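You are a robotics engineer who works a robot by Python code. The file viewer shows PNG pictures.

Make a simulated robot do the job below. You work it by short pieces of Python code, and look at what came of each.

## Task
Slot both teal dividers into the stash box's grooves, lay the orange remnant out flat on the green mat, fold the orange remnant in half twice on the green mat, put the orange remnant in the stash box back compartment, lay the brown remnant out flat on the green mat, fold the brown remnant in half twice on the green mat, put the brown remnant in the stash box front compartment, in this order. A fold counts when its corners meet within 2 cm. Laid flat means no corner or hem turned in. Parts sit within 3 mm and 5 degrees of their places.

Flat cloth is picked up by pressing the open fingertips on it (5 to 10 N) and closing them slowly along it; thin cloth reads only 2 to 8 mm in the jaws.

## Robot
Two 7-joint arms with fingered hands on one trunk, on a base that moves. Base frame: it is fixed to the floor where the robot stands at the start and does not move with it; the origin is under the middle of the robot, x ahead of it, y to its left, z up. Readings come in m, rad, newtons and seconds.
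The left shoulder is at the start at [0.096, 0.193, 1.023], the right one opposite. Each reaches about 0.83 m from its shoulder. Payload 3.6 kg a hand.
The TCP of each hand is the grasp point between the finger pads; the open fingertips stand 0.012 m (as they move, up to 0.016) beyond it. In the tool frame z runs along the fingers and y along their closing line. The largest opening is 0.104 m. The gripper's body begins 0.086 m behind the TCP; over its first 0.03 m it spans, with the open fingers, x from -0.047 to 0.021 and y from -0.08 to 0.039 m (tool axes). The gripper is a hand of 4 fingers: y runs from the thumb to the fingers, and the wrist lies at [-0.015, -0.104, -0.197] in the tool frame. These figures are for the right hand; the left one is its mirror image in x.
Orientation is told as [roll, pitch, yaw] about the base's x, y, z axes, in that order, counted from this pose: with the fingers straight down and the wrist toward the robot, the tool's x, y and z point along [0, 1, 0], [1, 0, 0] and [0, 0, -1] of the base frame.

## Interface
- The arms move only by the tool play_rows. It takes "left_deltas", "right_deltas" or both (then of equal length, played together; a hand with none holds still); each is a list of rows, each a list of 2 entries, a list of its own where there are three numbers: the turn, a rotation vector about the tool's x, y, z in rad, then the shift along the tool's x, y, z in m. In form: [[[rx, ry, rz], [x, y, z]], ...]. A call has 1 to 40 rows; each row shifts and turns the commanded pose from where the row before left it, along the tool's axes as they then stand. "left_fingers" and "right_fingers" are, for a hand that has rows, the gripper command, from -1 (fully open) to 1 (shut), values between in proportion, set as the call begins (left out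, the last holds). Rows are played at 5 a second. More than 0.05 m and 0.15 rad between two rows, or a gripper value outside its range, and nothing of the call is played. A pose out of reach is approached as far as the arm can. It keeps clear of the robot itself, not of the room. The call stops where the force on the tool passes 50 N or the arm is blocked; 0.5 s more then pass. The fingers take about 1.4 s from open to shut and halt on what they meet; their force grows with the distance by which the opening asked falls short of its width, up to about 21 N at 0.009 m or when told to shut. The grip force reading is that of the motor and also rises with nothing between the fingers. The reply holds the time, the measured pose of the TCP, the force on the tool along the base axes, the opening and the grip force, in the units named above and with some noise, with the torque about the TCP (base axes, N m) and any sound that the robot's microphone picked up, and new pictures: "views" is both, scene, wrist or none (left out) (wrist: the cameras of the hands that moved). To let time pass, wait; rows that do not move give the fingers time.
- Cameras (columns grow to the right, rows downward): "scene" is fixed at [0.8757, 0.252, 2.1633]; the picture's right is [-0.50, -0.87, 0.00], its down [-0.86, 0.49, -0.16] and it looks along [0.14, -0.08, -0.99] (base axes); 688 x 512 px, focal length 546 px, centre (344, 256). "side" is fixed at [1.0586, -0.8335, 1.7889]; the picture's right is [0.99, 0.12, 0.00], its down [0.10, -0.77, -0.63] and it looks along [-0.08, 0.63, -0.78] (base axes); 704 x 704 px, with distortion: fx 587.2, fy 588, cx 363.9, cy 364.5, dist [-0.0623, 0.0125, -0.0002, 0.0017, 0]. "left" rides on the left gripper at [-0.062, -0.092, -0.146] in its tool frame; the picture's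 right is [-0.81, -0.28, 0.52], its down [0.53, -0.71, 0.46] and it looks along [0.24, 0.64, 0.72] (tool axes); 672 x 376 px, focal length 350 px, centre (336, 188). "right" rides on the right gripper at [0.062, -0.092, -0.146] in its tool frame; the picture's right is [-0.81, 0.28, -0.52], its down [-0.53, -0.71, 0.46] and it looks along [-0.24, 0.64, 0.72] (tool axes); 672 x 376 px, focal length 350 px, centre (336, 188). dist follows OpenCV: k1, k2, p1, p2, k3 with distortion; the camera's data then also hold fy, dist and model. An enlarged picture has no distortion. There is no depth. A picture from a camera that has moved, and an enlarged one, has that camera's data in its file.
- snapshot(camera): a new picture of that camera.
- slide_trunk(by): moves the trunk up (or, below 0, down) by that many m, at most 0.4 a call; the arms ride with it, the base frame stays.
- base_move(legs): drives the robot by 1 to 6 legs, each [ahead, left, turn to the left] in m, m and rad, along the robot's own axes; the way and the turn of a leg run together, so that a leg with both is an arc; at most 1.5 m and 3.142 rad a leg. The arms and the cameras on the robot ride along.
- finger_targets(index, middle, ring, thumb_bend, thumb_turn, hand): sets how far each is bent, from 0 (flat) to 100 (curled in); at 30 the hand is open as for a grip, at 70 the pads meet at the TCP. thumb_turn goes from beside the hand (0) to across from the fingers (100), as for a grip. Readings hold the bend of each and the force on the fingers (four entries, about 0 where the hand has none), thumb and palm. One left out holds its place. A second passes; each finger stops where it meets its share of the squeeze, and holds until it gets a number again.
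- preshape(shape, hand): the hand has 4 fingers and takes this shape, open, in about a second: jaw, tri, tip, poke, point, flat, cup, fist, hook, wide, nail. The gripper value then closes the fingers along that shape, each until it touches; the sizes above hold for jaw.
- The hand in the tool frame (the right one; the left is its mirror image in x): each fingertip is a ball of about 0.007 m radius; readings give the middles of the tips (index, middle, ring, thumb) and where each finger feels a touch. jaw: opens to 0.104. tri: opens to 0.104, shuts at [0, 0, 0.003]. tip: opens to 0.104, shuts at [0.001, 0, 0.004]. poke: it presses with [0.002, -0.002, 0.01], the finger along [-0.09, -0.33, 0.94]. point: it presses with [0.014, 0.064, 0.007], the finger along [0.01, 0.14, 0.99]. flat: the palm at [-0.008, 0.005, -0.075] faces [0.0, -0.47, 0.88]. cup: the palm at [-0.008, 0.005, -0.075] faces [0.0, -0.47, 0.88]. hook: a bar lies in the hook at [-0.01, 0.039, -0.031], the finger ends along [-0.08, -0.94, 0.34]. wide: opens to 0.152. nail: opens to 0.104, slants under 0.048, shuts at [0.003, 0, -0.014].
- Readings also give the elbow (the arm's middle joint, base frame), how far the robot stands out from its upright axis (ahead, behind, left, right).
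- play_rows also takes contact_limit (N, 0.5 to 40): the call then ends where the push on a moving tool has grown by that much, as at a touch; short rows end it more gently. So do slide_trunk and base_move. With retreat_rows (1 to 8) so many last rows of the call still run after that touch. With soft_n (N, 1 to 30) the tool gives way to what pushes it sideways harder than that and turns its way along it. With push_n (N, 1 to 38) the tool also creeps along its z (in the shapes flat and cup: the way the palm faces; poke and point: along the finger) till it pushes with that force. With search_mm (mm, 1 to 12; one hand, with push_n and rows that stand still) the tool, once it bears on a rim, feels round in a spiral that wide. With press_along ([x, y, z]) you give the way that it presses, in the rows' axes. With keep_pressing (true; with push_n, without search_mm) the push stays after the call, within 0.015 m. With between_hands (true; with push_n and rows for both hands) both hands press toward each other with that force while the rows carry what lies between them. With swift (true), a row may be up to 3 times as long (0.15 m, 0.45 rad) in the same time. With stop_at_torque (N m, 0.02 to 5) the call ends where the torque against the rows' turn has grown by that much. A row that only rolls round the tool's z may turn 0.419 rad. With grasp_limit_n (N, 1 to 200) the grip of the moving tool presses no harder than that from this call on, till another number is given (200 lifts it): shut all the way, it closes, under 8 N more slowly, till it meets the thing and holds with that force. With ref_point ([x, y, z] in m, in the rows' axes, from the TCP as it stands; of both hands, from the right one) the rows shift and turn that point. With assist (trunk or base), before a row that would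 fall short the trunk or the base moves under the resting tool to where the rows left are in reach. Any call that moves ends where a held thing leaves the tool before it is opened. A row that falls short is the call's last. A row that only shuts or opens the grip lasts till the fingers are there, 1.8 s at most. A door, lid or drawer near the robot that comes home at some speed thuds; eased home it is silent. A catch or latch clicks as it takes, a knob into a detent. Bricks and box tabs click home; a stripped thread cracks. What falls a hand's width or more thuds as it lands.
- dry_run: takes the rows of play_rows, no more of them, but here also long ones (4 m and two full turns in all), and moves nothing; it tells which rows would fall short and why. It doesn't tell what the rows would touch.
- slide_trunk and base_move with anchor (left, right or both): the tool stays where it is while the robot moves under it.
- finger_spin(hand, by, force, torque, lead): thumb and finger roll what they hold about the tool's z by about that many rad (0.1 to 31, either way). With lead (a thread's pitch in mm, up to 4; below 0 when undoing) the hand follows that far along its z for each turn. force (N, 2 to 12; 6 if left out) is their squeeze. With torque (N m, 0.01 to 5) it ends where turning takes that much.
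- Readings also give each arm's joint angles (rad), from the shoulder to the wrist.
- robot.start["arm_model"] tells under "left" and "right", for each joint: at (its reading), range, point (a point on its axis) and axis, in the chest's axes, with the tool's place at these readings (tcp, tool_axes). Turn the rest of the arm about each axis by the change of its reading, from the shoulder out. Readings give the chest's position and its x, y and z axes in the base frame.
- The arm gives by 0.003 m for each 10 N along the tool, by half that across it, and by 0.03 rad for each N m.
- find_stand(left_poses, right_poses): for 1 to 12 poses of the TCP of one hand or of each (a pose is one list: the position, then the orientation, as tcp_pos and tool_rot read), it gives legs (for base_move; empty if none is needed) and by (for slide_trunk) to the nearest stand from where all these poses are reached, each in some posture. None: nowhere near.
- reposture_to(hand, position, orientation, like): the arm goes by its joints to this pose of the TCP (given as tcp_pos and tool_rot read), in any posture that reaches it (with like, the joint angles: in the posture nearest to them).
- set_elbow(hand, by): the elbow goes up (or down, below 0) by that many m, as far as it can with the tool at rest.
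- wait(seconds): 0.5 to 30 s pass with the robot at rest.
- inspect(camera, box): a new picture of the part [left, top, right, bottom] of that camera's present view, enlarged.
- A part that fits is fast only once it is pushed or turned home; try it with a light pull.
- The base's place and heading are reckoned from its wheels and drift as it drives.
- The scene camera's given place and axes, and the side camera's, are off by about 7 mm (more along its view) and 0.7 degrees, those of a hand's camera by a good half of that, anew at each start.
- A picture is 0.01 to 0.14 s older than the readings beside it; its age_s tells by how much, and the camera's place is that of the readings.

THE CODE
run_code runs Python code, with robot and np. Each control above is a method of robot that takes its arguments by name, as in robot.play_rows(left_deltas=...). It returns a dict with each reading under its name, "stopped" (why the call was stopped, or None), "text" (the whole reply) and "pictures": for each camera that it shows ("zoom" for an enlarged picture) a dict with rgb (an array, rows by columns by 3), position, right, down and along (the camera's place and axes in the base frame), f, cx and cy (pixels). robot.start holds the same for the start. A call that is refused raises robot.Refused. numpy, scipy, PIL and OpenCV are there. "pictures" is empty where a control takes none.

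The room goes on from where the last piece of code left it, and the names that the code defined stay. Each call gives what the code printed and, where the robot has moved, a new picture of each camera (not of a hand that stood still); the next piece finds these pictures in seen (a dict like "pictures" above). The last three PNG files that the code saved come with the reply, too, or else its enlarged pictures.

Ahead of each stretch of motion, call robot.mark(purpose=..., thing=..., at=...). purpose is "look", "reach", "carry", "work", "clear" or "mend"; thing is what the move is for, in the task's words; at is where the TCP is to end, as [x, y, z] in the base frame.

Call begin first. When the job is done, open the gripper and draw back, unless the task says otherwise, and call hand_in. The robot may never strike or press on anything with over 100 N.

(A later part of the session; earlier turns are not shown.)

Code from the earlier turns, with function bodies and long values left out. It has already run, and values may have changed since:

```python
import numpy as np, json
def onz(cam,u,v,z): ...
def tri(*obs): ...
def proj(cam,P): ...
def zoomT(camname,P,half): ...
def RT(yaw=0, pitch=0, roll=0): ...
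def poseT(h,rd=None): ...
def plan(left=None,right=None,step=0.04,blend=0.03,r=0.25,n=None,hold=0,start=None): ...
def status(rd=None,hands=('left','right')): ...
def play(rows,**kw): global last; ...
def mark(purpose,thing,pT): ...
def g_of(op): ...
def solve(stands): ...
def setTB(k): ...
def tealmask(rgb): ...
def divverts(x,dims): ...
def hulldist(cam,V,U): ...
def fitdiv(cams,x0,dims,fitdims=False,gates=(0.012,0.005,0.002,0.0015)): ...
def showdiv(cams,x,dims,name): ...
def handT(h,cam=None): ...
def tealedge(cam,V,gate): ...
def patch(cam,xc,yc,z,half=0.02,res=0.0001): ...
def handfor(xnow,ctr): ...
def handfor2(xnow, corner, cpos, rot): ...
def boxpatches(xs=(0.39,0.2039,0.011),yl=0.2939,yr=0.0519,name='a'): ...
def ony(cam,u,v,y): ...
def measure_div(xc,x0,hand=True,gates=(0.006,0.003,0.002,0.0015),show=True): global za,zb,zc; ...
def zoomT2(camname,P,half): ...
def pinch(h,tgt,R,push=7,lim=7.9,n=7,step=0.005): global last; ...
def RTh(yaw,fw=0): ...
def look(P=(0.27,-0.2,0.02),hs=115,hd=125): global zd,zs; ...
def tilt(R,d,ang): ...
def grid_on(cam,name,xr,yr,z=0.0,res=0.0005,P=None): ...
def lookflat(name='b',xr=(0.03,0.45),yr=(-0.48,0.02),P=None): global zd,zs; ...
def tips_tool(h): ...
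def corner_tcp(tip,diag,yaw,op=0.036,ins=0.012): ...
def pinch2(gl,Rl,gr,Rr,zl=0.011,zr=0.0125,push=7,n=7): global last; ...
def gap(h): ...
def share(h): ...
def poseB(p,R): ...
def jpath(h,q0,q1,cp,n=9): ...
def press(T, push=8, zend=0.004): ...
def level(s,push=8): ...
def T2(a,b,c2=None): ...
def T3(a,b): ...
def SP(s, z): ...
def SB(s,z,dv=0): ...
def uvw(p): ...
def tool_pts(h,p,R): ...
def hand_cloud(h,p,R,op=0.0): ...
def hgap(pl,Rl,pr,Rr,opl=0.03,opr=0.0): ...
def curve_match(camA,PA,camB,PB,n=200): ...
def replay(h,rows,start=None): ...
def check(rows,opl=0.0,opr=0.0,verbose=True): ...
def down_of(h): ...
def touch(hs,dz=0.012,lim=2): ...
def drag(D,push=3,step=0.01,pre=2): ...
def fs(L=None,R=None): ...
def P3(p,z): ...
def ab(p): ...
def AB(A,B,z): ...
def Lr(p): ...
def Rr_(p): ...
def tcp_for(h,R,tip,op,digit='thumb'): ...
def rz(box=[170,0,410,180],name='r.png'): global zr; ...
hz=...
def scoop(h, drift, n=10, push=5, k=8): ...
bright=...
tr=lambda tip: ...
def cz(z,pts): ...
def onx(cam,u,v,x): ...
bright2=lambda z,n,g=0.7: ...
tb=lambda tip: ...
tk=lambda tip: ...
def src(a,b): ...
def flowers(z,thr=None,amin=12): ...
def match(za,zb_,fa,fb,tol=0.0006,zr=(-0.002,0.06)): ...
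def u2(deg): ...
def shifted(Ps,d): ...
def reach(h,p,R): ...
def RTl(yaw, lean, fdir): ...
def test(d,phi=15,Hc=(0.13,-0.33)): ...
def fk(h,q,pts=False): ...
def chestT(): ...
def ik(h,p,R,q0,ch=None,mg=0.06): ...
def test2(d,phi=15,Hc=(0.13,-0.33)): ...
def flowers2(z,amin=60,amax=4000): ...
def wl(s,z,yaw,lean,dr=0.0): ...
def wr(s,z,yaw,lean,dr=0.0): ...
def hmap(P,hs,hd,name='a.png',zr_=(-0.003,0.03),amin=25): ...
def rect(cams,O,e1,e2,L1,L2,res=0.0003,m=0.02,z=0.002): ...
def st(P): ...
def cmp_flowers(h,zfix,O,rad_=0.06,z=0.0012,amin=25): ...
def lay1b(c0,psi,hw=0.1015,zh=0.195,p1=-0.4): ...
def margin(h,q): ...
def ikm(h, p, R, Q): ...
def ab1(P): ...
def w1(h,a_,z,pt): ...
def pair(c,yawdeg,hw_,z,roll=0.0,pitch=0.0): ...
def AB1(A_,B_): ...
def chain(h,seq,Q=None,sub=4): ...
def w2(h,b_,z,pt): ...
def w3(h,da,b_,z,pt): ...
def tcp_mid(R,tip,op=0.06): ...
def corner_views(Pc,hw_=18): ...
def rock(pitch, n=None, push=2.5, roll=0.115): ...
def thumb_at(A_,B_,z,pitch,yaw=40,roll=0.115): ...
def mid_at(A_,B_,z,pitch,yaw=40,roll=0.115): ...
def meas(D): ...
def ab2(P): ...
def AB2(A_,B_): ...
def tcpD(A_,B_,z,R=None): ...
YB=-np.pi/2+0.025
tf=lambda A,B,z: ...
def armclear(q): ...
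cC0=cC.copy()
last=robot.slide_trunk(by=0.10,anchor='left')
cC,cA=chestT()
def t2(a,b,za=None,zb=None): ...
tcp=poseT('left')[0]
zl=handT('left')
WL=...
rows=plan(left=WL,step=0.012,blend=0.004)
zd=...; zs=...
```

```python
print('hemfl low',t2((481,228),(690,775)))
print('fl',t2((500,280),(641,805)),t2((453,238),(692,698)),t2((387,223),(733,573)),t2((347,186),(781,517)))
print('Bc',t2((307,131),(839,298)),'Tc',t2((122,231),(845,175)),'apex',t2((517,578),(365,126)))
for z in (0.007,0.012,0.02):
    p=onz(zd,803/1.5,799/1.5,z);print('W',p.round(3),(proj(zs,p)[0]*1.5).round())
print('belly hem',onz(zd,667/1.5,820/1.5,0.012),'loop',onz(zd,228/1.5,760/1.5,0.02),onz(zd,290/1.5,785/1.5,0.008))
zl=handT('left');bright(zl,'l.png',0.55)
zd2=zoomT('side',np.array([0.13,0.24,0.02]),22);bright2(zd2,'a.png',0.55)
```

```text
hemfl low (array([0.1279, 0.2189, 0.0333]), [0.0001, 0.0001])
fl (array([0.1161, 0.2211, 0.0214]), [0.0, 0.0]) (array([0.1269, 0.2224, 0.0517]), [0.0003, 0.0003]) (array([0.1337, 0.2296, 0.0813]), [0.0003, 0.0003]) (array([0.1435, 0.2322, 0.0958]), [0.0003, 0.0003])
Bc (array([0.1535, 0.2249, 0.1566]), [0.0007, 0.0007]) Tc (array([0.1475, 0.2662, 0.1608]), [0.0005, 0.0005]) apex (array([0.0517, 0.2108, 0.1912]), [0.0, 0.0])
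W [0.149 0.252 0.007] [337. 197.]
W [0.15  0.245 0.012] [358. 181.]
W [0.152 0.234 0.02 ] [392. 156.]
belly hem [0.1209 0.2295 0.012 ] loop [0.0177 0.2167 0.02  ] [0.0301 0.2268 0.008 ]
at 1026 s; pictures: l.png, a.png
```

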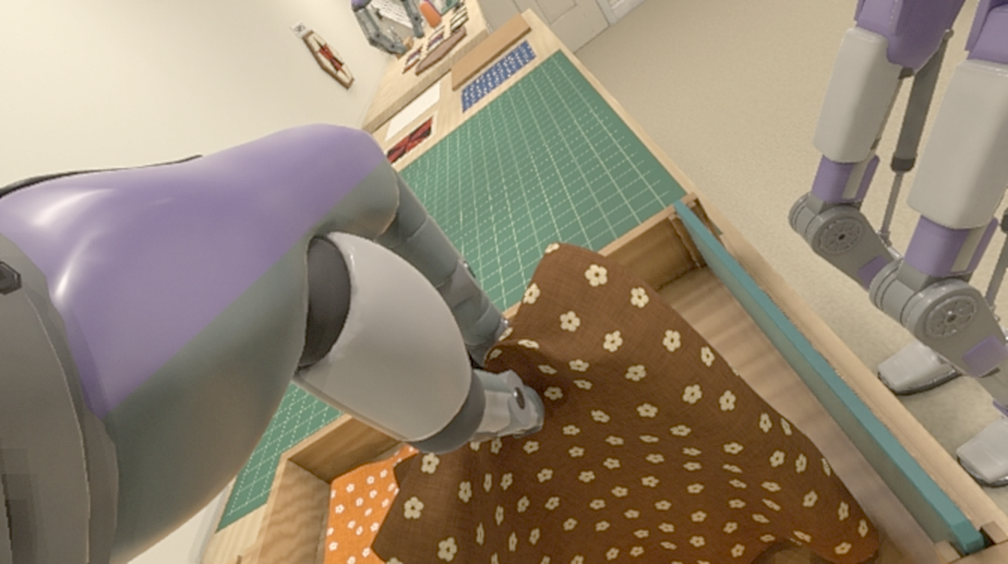

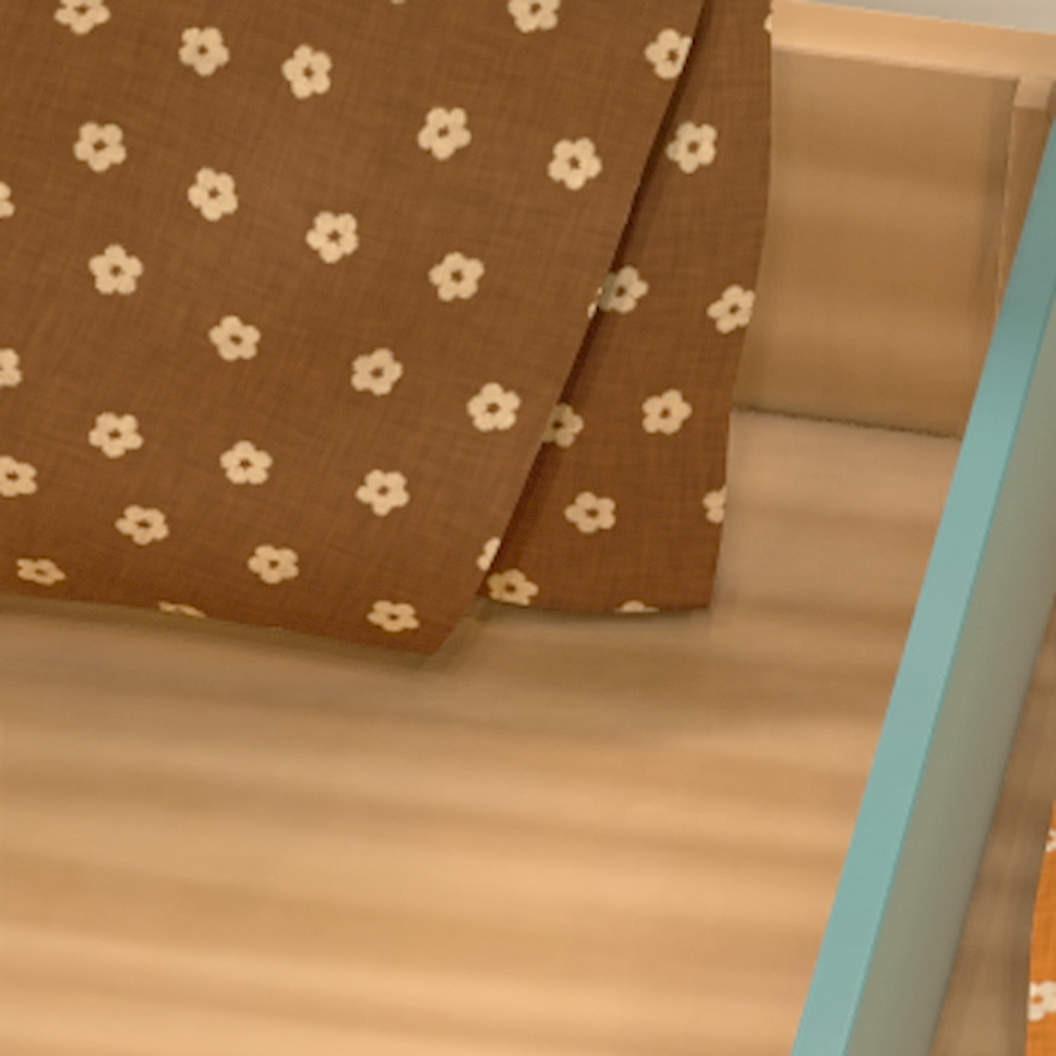

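```python
cC,cA=chestT();print(cC)
YA=0.025
seqA=[((0.10,0.15,0.24),RT(-1.3,0.3)),((0.12,0.0,0.25),RT(-0.8,0.3)),((0.13,-0.17,0.24),RT(0.1,0.3)),((0.14,-0.18,0.19),RT(0.17,0.3)),((0.30,-0.155,0.03),RT(0.17,0.1)),((0.22,-0.23,0.08),RT(-1.4,0)),((0.22,-0.22,0.013),RT(-1.4,0)),((0.21,-0.17,0.17),RT(-1.2,0)),((0.12,0.0,0.22),RT(-0.5,0)),((0.07,0.167,0.21),RT(YA,-0.05)),((0.03,0.167,0.145),RT(YA,-0.05)),((0.09,0.167,0.105),RT(YA,-0.1)),((0.132,0.167,0.03),RT(YA,-0.05))]
for s_,c in zip(seqA,chain('left',seqA)): print(np.round(s_[0],3),c,armclear(c[0])[:2])
```

```text
[-0.2485 -0.2153  0.4082]
[0.1  0.15 0.24] (array([ 1.66,  1.62, -1.27,  1.66,  2.51, -1.3 , -1.4 ]), np.float64(0.0), np.float64(0.33), 5) ('cam along 0.068 radial 0.064', array([-0.217,  0.291,  0.405]))
[0.12 0.   0.25] (array([ 1.62,  1.62, -1.19,  2.33,  1.72, -0.63, -0.15]), np.float64(0.0), np.float64(0.18), 4) ('cam along -0.012 radial 0.093', array([-0.217,  0.291,  0.406]))
[ 0.13 -0.17  0.24] (array([ 2.41,  0.43, -1.97,  2.48,  0.86, -1.66,  2.19]), np.float64(0.0214), np.float64(0.0), 4) ('cam along -0.076 radial 0.055', array([0.042, 0.084, 0.514]))
[ 0.14 -0.18  0.19] (array([ 2.35,  0.28, -2.11,  2.38,  0.79, -1.66,  2.37]), np.float64(0.0), np.float64(0.05), 4) ('cam along -0.070 radial 0.061', array([0.061, 0.041, 0.499]))
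[ 0.3   -0.155  0.03 ] (array([ 1.99,  0.3 , -2.22,  1.56,  0.69, -1.02,  1.95]), np.float64(0.0), np.float64(0.29), 4) ('cam along -0.093 radial 0.008', array([0.075, 0.049, 0.387]))
[ 0.22 -0.23  0.08] (array([ 2.03,  0.43, -2.07,  1.52,  2.08, -0.53, -0.66]), np.float64(0.0), np.float64(0.35), 3) ('cam along -0.001 radial 0.093', array([0.064, 0.086, 0.402]))
[ 0.22  -0.22   0.013] (array([ 1.87,  0.41, -2.06,  1.41,  2.07, -0.48, -0.78]), np.float64(0.0), np.float64(0.5), 3) ('cam along -0.003 radial 0.093', array([0.063, 0.079, 0.355]))
[ 0.21 -0.17  0.17] (array([ 2.29,  0.66, -2.11,  1.79,  1.95, -0.57, -0.3 ]), np.float64(0.0), np.float64(0.46), 3) ('cam along -0.009 radial 0.093', array([0.023, 0.15 , 0.467]))
[0.12 0.   0.22] (array([ 2.62,  1.38, -2.19,  2.37,  1.33, -0.93,  0.57]), np.float64(0.0), np.float64(0.14), 4) ('cam along -0.041 radial 0.084', array([-0.155,  0.28 ,  0.436]))
[0.07  0.167 0.21 ] (array([ 2.6 ,  1.91, -2.02,  2.34,  1.25, -1.28,  0.5 ]), np.float64(0.0), np.float64(0.12), 4) ('cam along -0.025 radial 0.090', array([-0.288,  0.281,  0.344]))
[0.03  0.167 0.145] (array([ 2.52,  2.1 , -2.15,  2.42,  1.08, -1.16,  0.43]), np.float64(0.0), np.float64(0.09), 4) ('cam along -0.026 radial 0.090', array([-0.34 ,  0.259,  0.316]))
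[0.09  0.167 0.105] (array([ 2.34,  1.75, -2.22,  2.2 ,  1.02, -0.92,  0.66]), np.float64(0.0), np.float64(0.14), 4) ('cam along -0.048 radial 0.080', array([-0.256,  0.289,  0.372]))
[0.132 0.167 0.03 ] (array([ 2.03,  1.49, -2.22,  1.99,  0.73, -0.6 ,  1.  ]), np.float64(0.0), np.float64(0.35), 3) ('cam along -0.065 radial 0.067', array([-0.182,  0.287,  0.385]))
at 1026 s; pictures: none, as the robot has not moved
```

```python
PS=0.17;e=np.array([np.cos(PS),np.sin(PS)]);S_=np.array([0.185,-0.20])
WB=[((0.095,0.238,0.21),RT(YB,0.3)),((0.10,0.19,0.258),RT(YB+0.1,0.28)),((0.135,0.04,0.27),RT(-1.0,0.25)),((0.195,-0.13,0.255),RT(-0.15,0.2)),(P3(S_,0.203),RT(PS,0.2))]
for s_,c in zip(WB,chain('left',WB)): print(np.round(s_[0],3),c,armclear(c[0])[:2])
rows=plan(left=WB,step=0.032,blend=0.025)
mark('mend','brown remnant',P3(S_+e*0.168,0.028))
if check(rows,0,0.02):
    play(rows);print(last['stopped'],gap('left'))
    zd=zoomT('side',P3(S_,0.11),62);bright2(zd,'a.png',0.65)
```

```text
[0.095 0.238 0.21 ] (array([ 2.01,  1.42, -1.74,  1.12,  2.54, -1.73, -1.83]), np.float64(0.0), np.float64(0.28), 6) ('cam along 0.076 radial 0.054', array([-0.156,  0.283,  0.398]))
[0.1   0.19  0.258] (array([ 2.05,  1.52, -1.59,  1.42,  2.49, -1.59, -1.51]), np.float64(0.0), np.float64(0.32), 6) ('cam along 0.081 radial 0.046', array([-0.187,  0.288,  0.403]))
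[0.135 0.04  0.27 ] (array([ 2.08,  1.55, -1.56,  2.06,  2.12, -0.9 , -0.64]), np.float64(0.0), np.float64(0.4), 5) ('cam along 0.027 radial 0.089', array([-0.196,  0.29 ,  0.404]))
[ 0.195 -0.13   0.255] (array([ 2.03,  0.83, -1.53,  2.3 ,  0.83, -1.41,  1.38]), np.float64(0.0), np.float64(0.16), 4) ('cam along -0.078 radial 0.051', array([0.001, 0.189, 0.414]))
[ 0.185 -0.2    0.203] (array([ 2.15,  0.39, -1.83,  2.17,  0.81, -1.66,  1.99]), np.float64(0.0), np.float64(0.22), 4) ('cam along -0.079 radial 0.050', array([0.066, 0.071, 0.445]))
rows 26 min gap 0.163 at 25 dist [0.339 0.776] | every row is in reach
left T [ 0.1847 -0.2     0.2057] rpy [-0.008 -0.205  0.174] F [-0.1  0.2  0.1] M [-0.05, -0.01, 0.0] open 0.0 grip 13.6 ff [0.0, 0.0, 0.0, 0.1, 0.0, 0.0] elbow [0.06 0.08 0.43] q [ 2.11  0.41 -1.78  2.18  0.79 -1.69  1.97]
  > left joints allow a turn about the tool's z of: [1.396, -1.222]
  > stops so far: 1, the hardest at 63 N
None 0.0146
at 1033 s; pictures: scene, left, side, a.png
```

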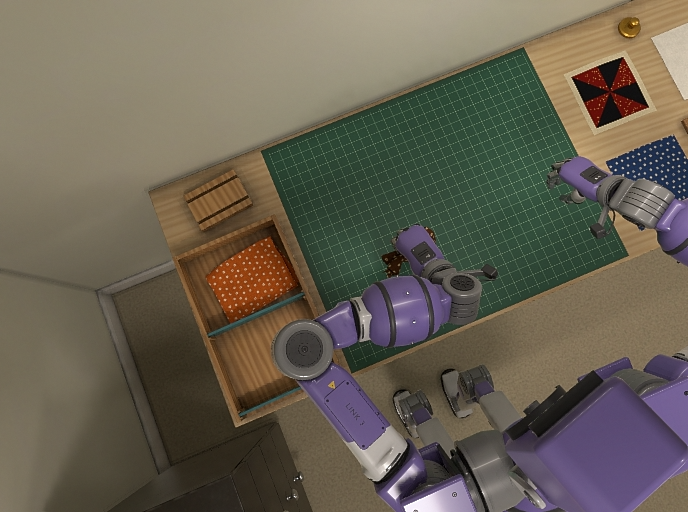

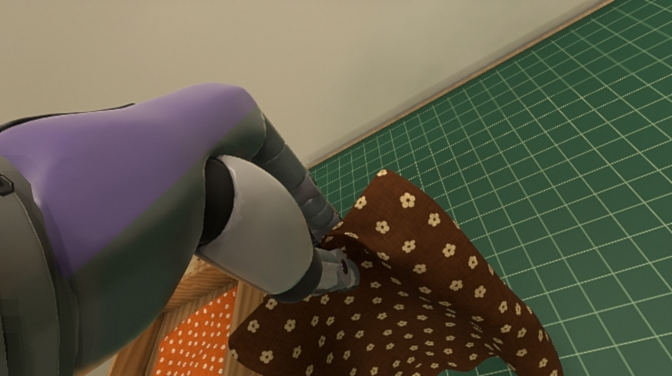

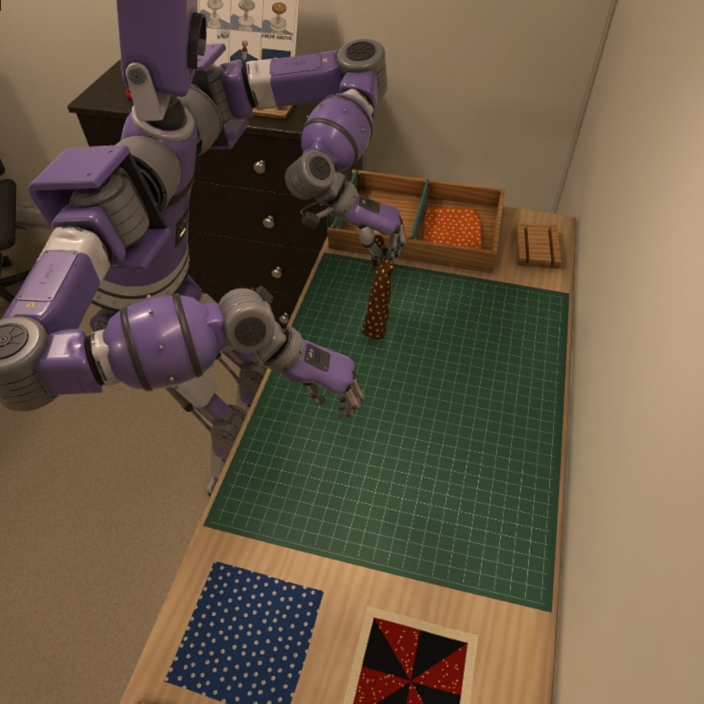

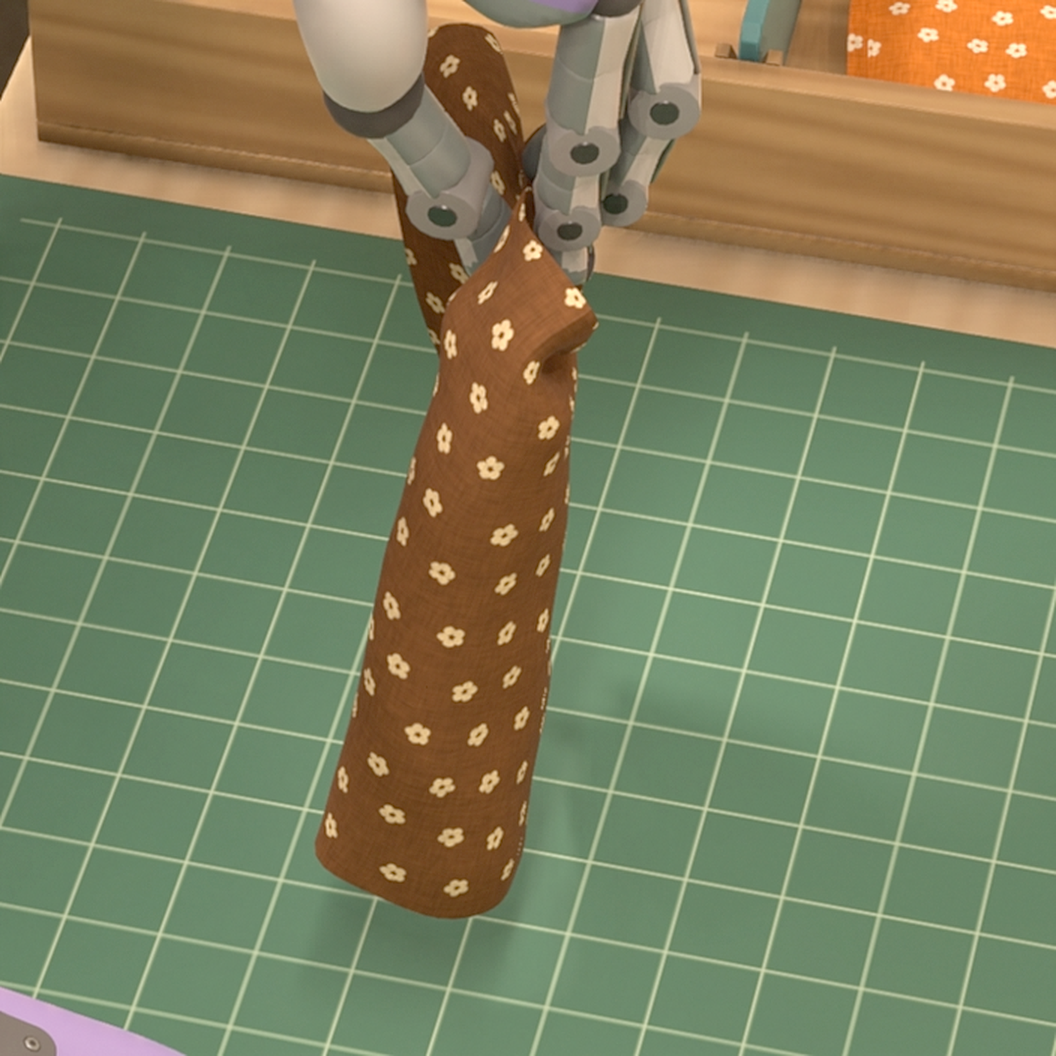

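```python
WL=[(P3(S_+e*d,z),RT(PS,p)) for d,z,p in [(0.004,0.195,0.2),(0.032,0.18,0.2),(0.072,0.155,0.17),(0.115,0.122,0.14),(0.15,0.082,0.1),(0.174,0.045,0.06),(0.183,0.027,0.05)]]
rows=plan(left=WL,step=0.017,blend=0.01)
if check(rows,0,0.02):
    play(rows);print(last['stopped'],gap('left'))
    zd=zoomT('side',P3(S_+e*0.09,0.02),62);bright2(zd,'a.png',0.65)
    zs=zoomT('scene',P3(S_+e*0.07,0.01),55);bright2(zs,'b.png',0.7)
```

```text
rows 20 min gap 0.162 at 1 dist [0.338 0.451] | every row is in reach
left T [ 0.3639 -0.1688  0.0274] rpy [ 0.001 -0.042  0.17 ] F [-0.4 -0.5  0.4] M [-0.02, 0.0, -0.05] open 0.0 grip 14.5 ff [0.0, 0.0, 0.1, 0.0, 0.0, 0.1] elbow [0.07 0.03 0.33] q [ 1.78  0.24 -1.88  1.16  0.77 -0.99  1.49]
  > left joints allow a turn about the tool's z of: [0.698, -0.873]
  > stops so far: 1, the hardest at 63 N
None 0.0146
at 1038 s; pictures: scene, left, side, a.png, b.png
```

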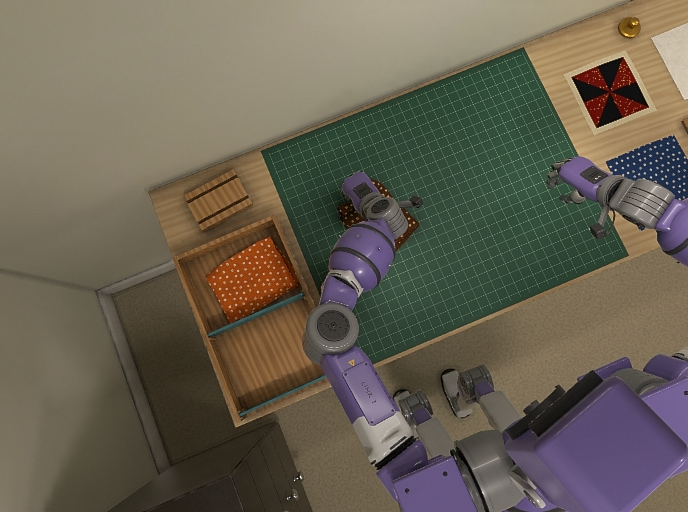

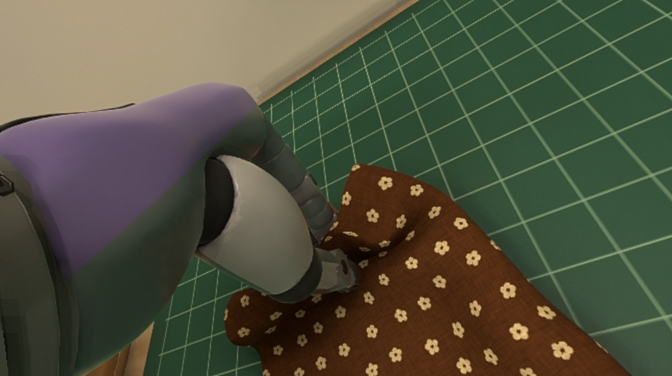

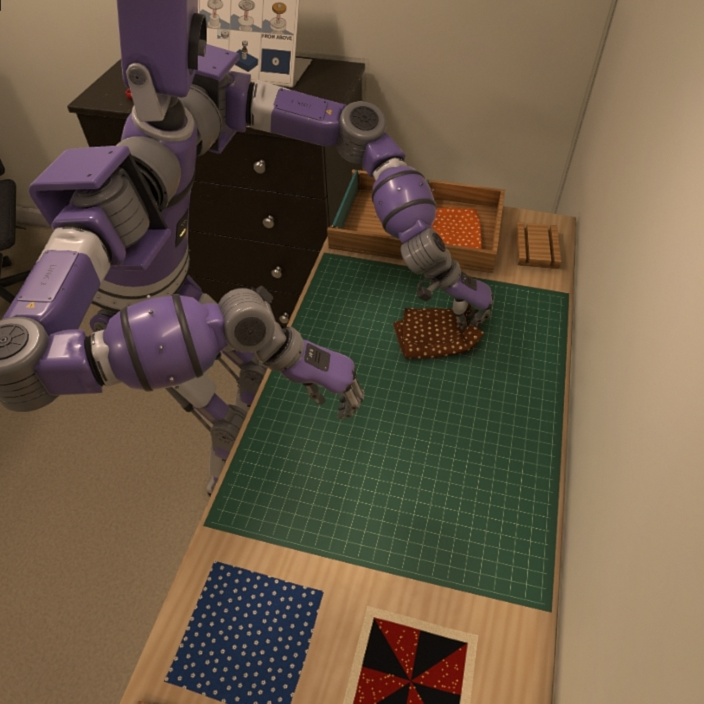

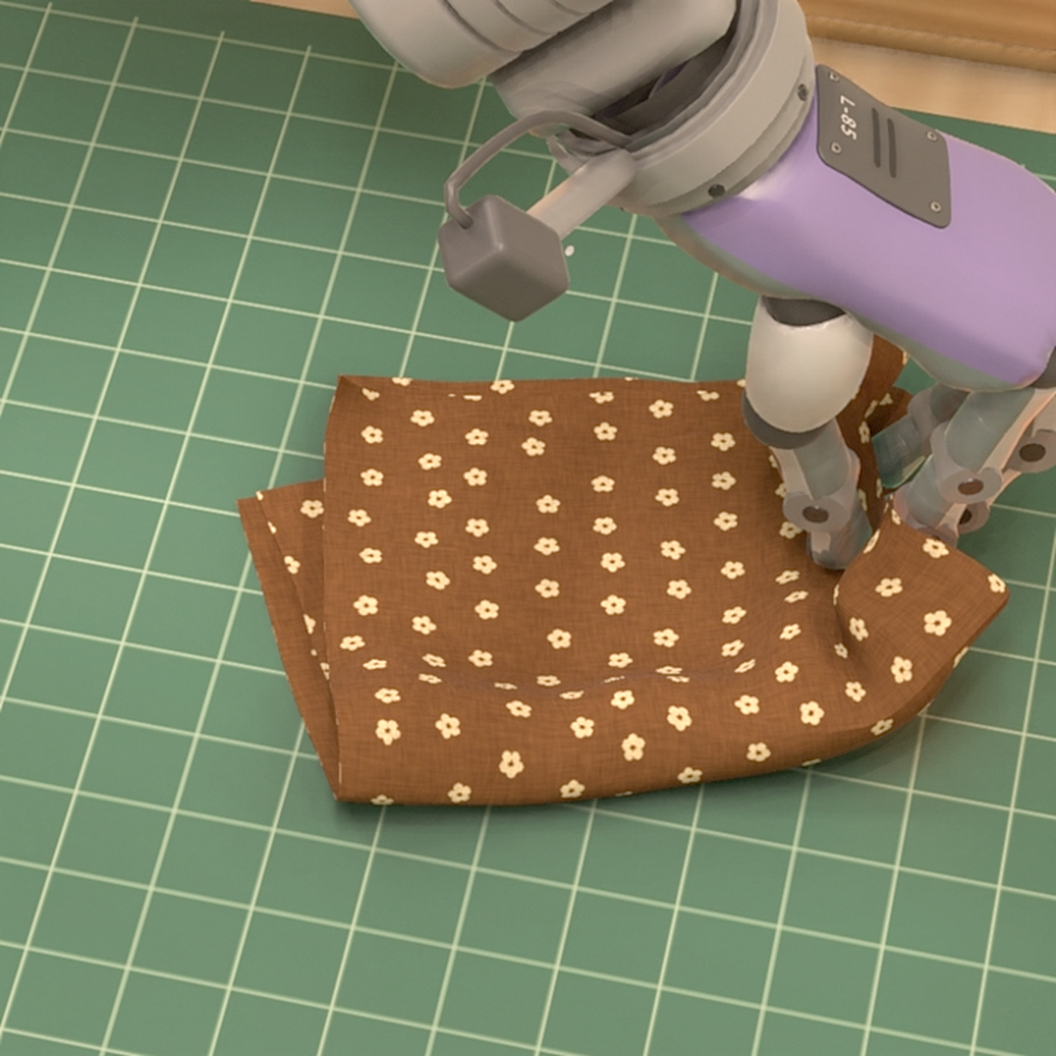

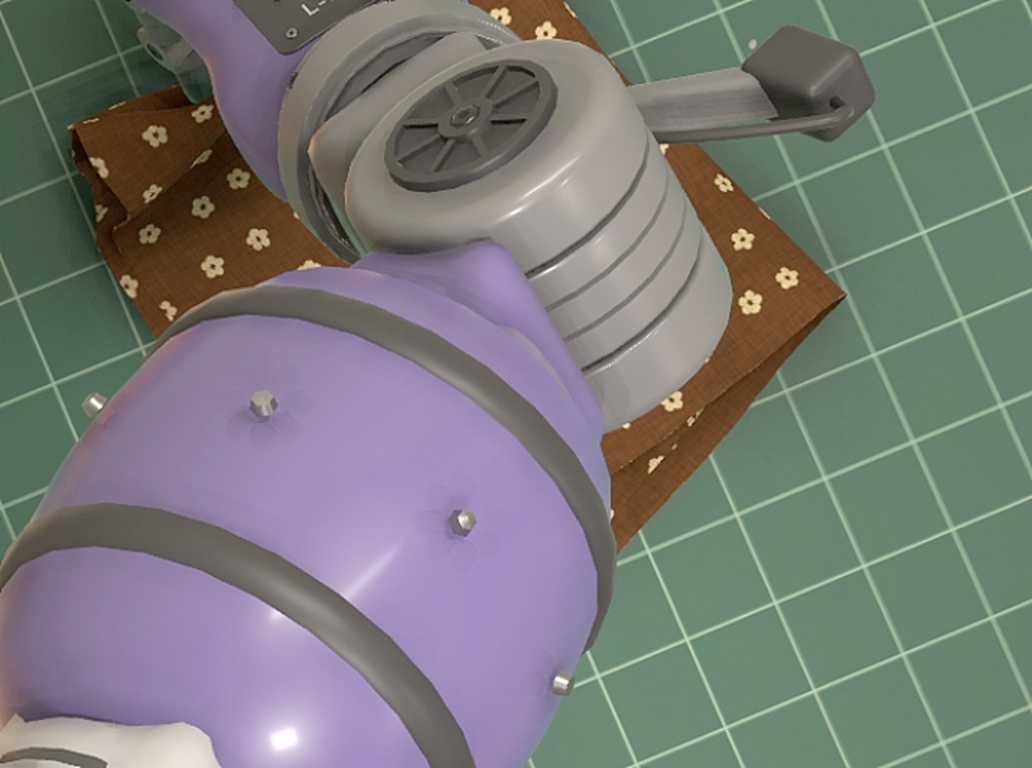

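```python
p0,R0_=poseT('left')
mark('mend','brown remnant',(0.27,-0.10,0.12))
play(plan(left=[(p0+np.r_[e*0.010,0.014],RT(PS,0.06))],n=4),left_fingers=g_of(0.04))
print(last['stopped'])
if not last['stopped']:
    rows=plan(left=[(p0+np.r_[e*0.014,0.075],RT(PS,0.06)),((0.30,-0.10,0.125),RT(-0.7,0.05)),((0.255,-0.06,0.12),RT(-1.45,0.0))],step=0.04,blend=0.025)
    if check(rows,0.04,0.02):
        play(rows);print(last['stopped'])
        zd=zoomT('side',P3(S_+e*0.11,0.02),62);bright2(zd,'a.png',0.65)
        zs=zoomT('scene',P3(S_+e*0.11,0.01),60);bright2(zs,'b.png',0.7)
        zl=handT('left');bright(zl,'l.png',0.6)
```

```text
left T [ 0.3748 -0.167   0.0406] rpy [ 0.    -0.065  0.169] F [0.1 0.4 0.6] M [0.01, 0.01, 0.01] open 0.0409 grip 0.0 ff [0.0, 0.1, 0.1, 0.0, 0.1, 0.0] elbow [0.08 0.02 0.34] q [ 1.81  0.24 -1.89  1.14  0.79 -0.97  1.48]
  > left joints allow a turn about the tool's z of: [0.698, -0.873]
  > stops so far: 1, the hardest at 63 N
None
rows 19 min gap 0.245 at 0 dist [0.438 0.491] | every row is in reach
left T [ 0.2543 -0.0596  0.1203] rpy [-0.002  0.001 -1.451] F [-0.1 -0.4  0.4] M [-0.04, 0.0, 0.0] open 0.0409 grip 0.0 ff [0.0, 0.0, 0.0, 0.0, 0.0, 0.0] elbow [0.   0.18 0.37] q [ 1.87  0.79 -1.67  1.39  2.1  -1.   -1.07]
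  > left joints allow a turn about the tool's z of: [1.92, -3.665]
  > stops so far: 1, the hardest at 63 N
None
at 1043 s; pictures: scene, left, side, a.png, b.png, l.png
```

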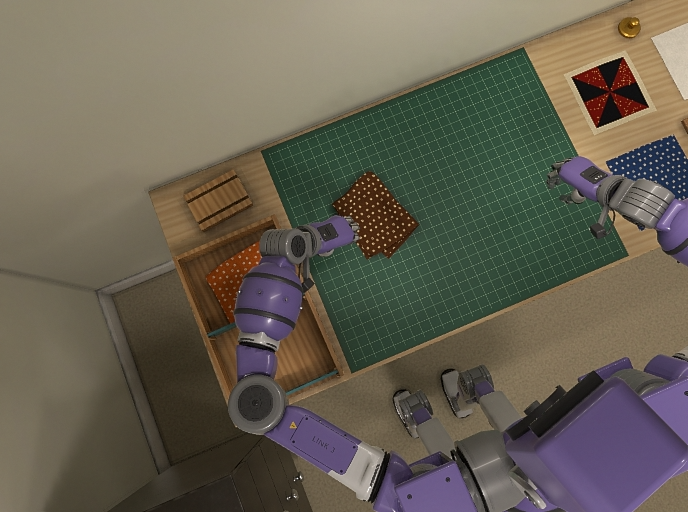

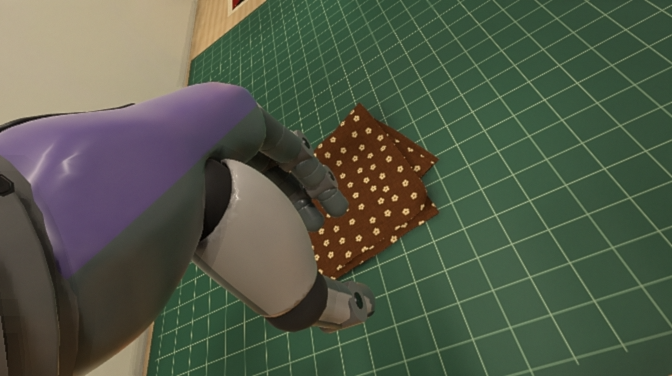

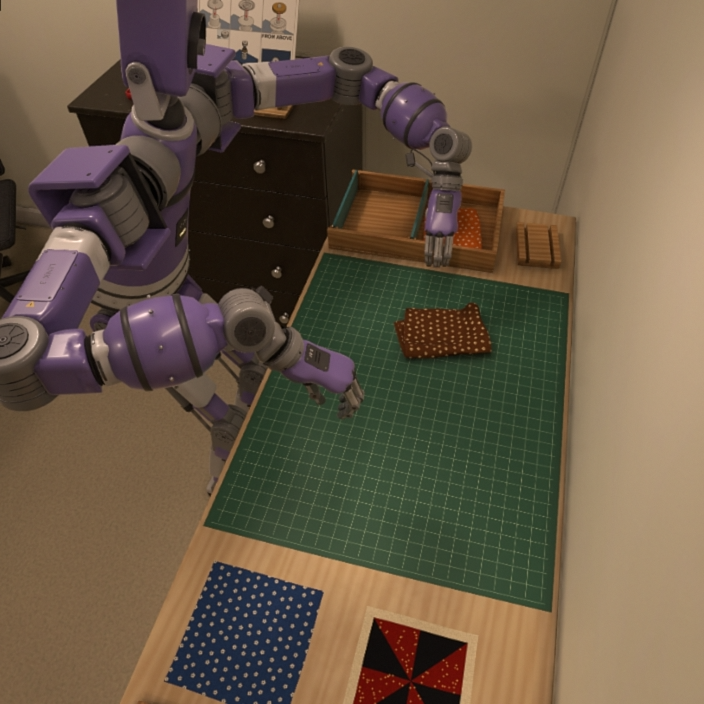

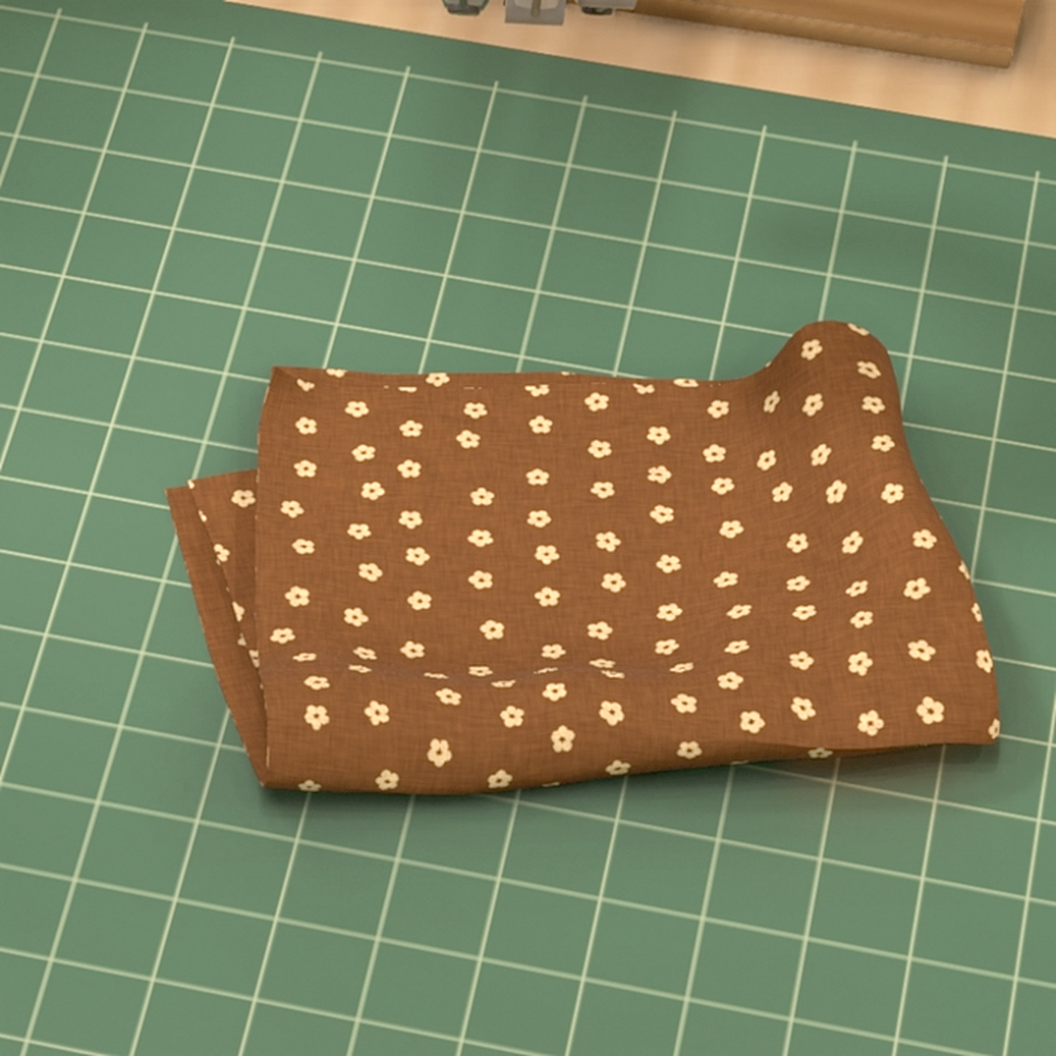

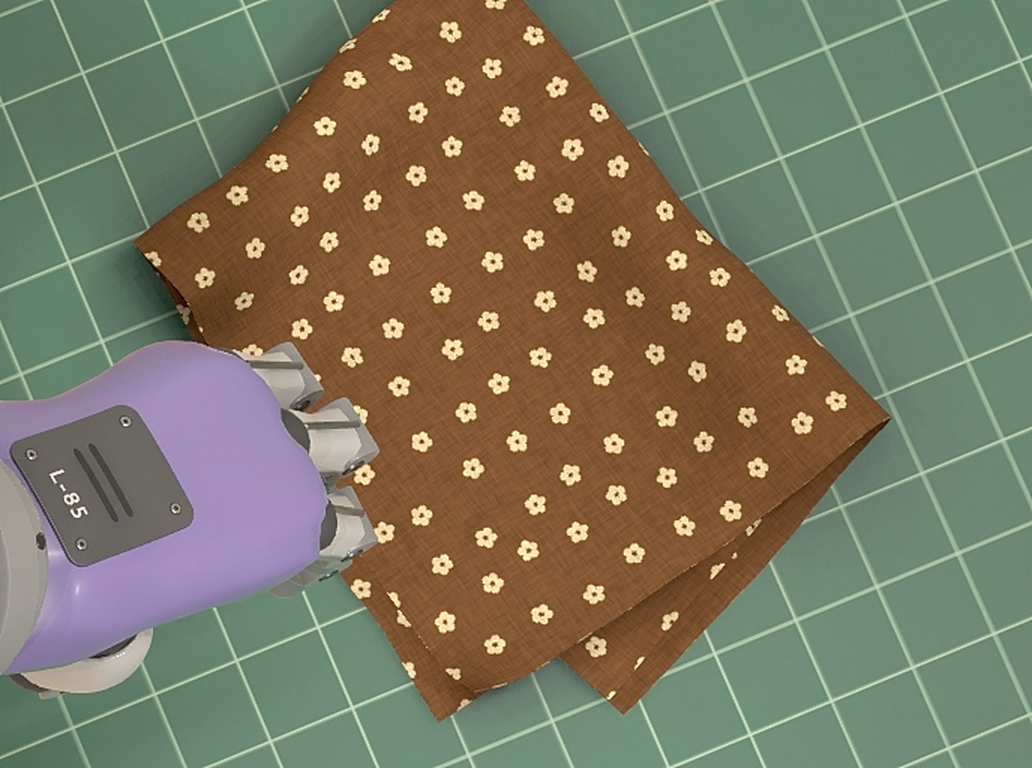

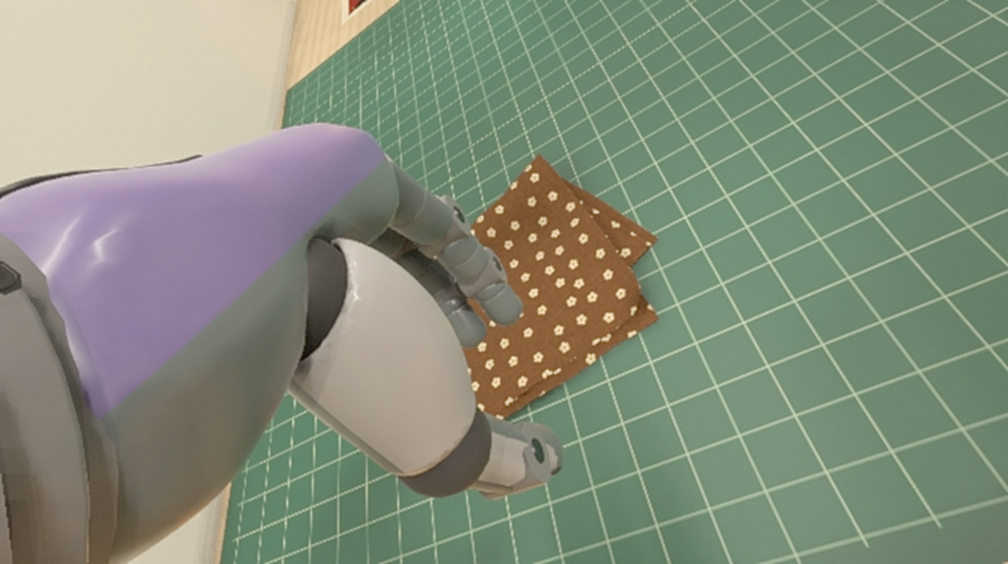

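```python
zs=zoomT('scene',P3(S_+e*0.115+[0,-0.01],0.01),66);bright2(zs,'b.png',0.7)
z7=hz('left',(0.205,-0.14,0.005),60);bright(z7,'l.png',0.55)
zd3=zoomT('side',np.array([0.205,-0.14,0.005]),24);bright2(zd3,'a.png',0.55)
```

```text
at 1043 s; pictures: b.png, l.png, a.png
```

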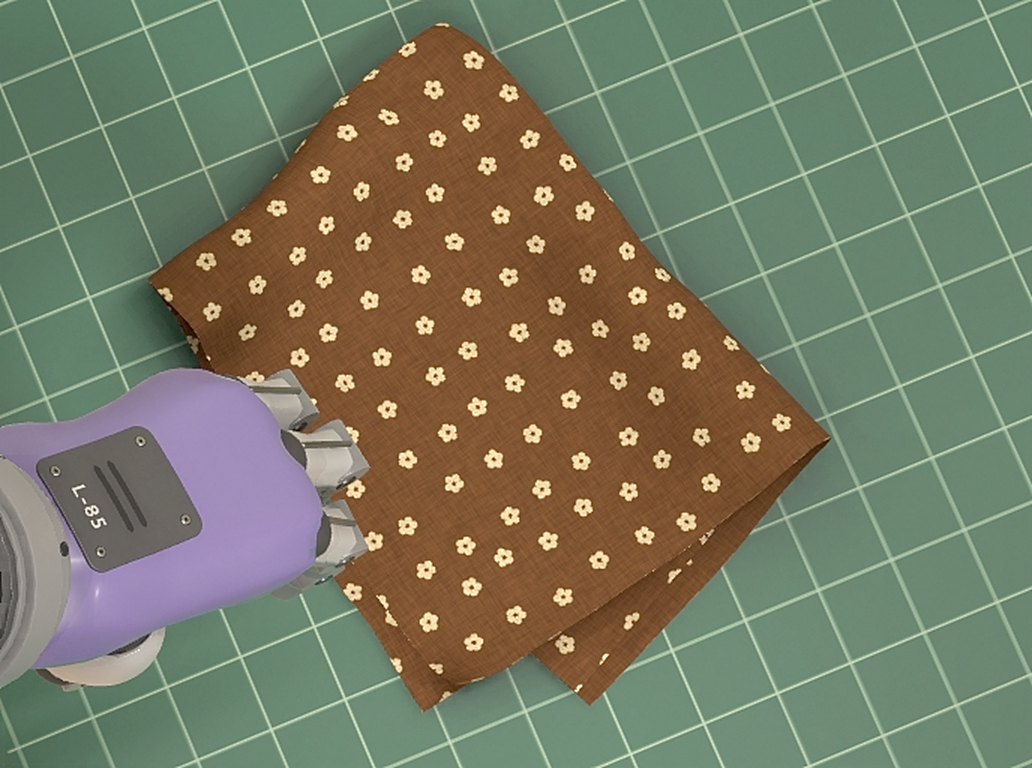

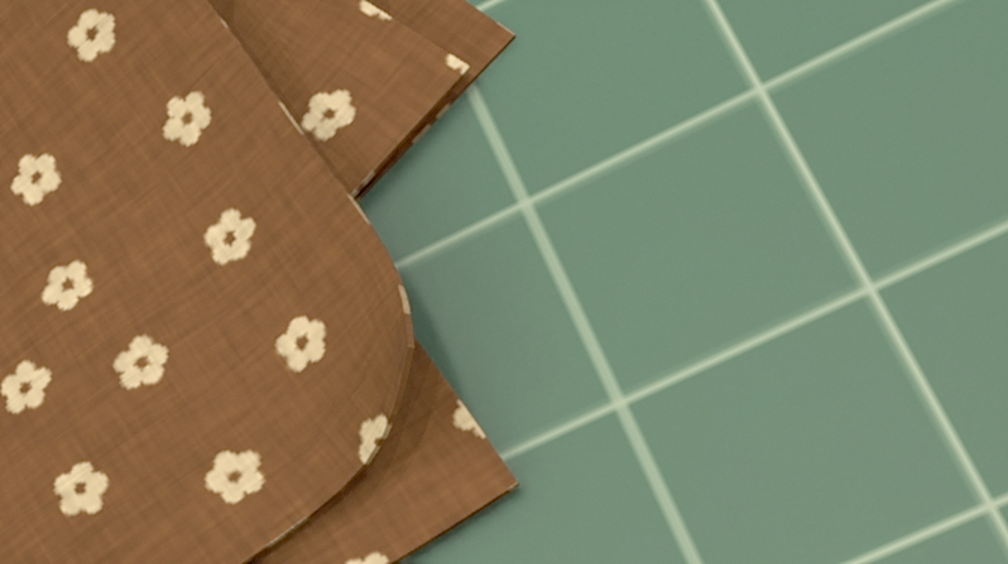

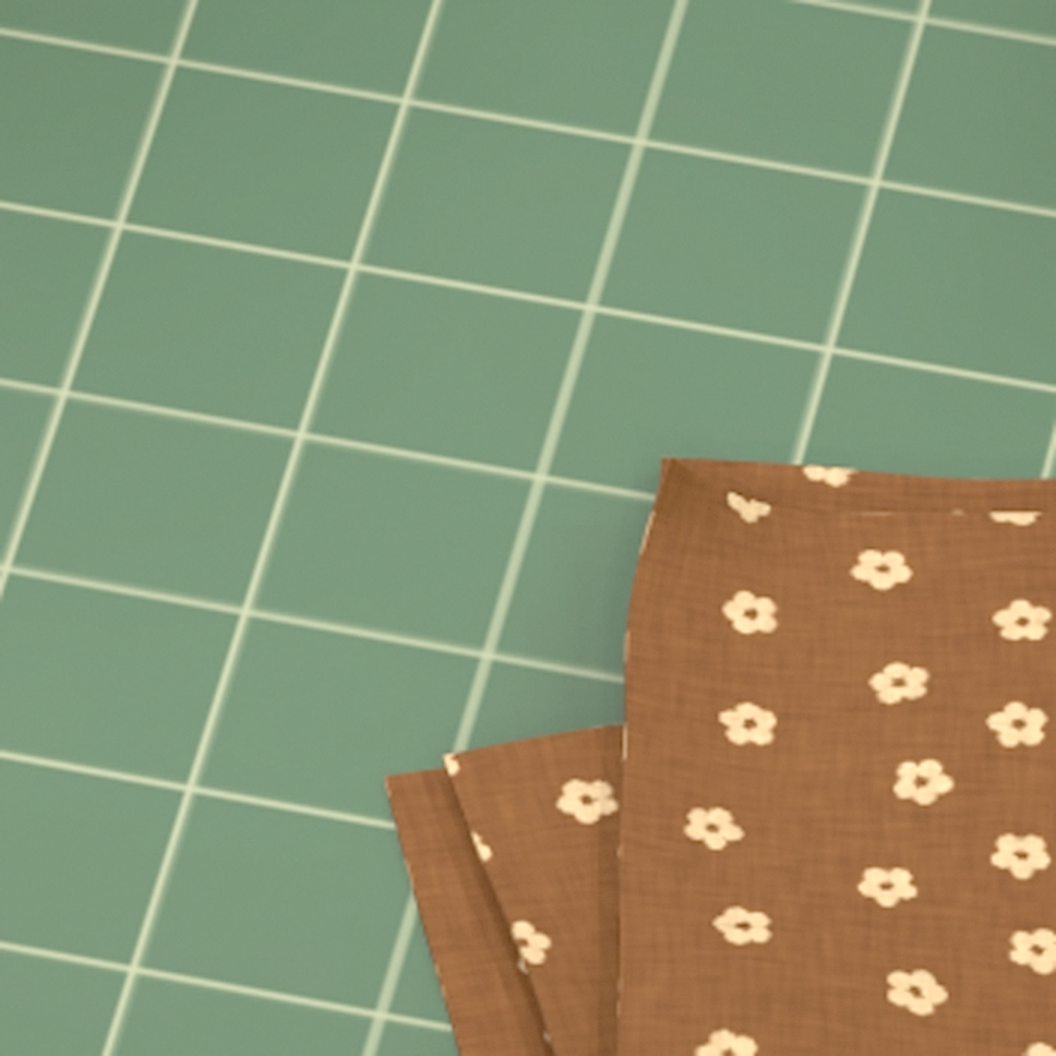

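```python
o=meas(dict(N=[(zs,589,706),(zd3,386,777),(z7,515,36)],Rc=[(zs,581,694),(zd3,444,756),(z7,470,68)],W=[(zs,423,711),(zd3,663,459),(z7,517,484)],D=[(zs,455,688),(zd3,672,460),(z7,410,365)]))
for n,p in o.items(): print(n,p.round(4))
print('fold open end',t2((830,438),(264,786)),'apex',t2((441,25),(997,735)))
print('Tc',onz(zs,149/1.5,282/1.5,0.02))
for a,b in [((781,422),(316,716)),((745,390),(377,712)),((731,343),(387,779)),((691,358),(448,696)),((676,311),(511,715)),((662,274),(499,778)),((637,296),(554,690)),((627,251),(563,739)),((584,211),(684,703)),((567,161),(689,749)),((530,139),(751,720)),((509,92),(871,721)),((473,60),(930,710))]:
    r_=t2(a,b);print(r_[0].round(4),r_[1])
pts=[(830,438),(768,370),(735,340),(700,303),(665,268),(640,238),(610,197),(570,150),(530,100),(490,53),(460,31)]
print([onz(zs,u/1.5,v/1.5,0.014)[:2].round(3) for u,v in pts])
```

```text
N [ 0.0639  0.0193 -0.0005] [0.0012, 0.0008, 0.0019]
Rc [0.0657 0.0244 0.0014] [0.0013, 0.0013, 0.0017]
W [0.0378 0.0654 0.0004] [0.0014, 0.0008, 0.0019]
D [0.0477 0.0604 0.0116] [0.0009, 0.0009, 0.001]
{'Rc-N': 0.0057, 'W-N': 0.0529, 'W-Rc': 0.0496, 'D-N': 0.0457, 'D-Rc': 0.0414, 'D-W': 0.0158}
N [ 0.1959 -0.1715 -0.0005]
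Rc [ 0.2009 -0.1696  0.0014]
W [ 0.2144 -0.1219  0.0004]
D [ 0.2169 -0.1328  0.0116]
fold open end (array([ 0.2445, -0.2747,  0.0131]), [0.0006, 0.0006]) apex (array([ 0.4178, -0.2141,  0.0122]), [0.0001, 0.0001])
Tc [ 0.3733 -0.0942  0.02  ]
[ 0.2536 -0.2599  0.0255] [0.0002, 0.0002]
[ 0.2677 -0.2538  0.0241] [0.0001, 0.0001]
[ 0.2793 -0.2603  0.0098] [0.0068, 0.0068]
[ 0.2838 -0.2427  0.0221] [0.0003, 0.0003]
[ 0.2999 -0.2445  0.0214] [0.0002, 0.0002]
[ 0.3075 -0.2499  0.0066] [0.0084, 0.0084]
[ 0.3089 -0.2348  0.0225] [0.0002, 0.0002]
[ 0.3192 -0.2406  0.0141] [0.0063, 0.0063]
[ 0.341  -0.2305  0.0216] [0.0002, 0.0002]
[ 0.352  -0.2351  0.0137] [0.0083, 0.0083]
[ 0.364  -0.2259  0.0175] [0.0066, 0.0066]
[ 0.3866 -0.2241  0.0203] [0.0, 0.0]
[ 0.4005 -0.2175  0.021 ] [0.0002, 0.0002]
[array([ 0.245, -0.274]), array([ 0.273, -0.265]), array([ 0.286, -0.259]), array([ 0.301, -0.254]), array([ 0.316, -0.248]), array([ 0.328, -0.245]), array([ 0.344, -0.241]), array([ 0.363, -0.236]), array([ 0.383, -0.23 ]), array([ 0.403, -0.225]), array([ 0.413, -0.219])]
at 1043 s; pictures: none, as the robot has not moved
```

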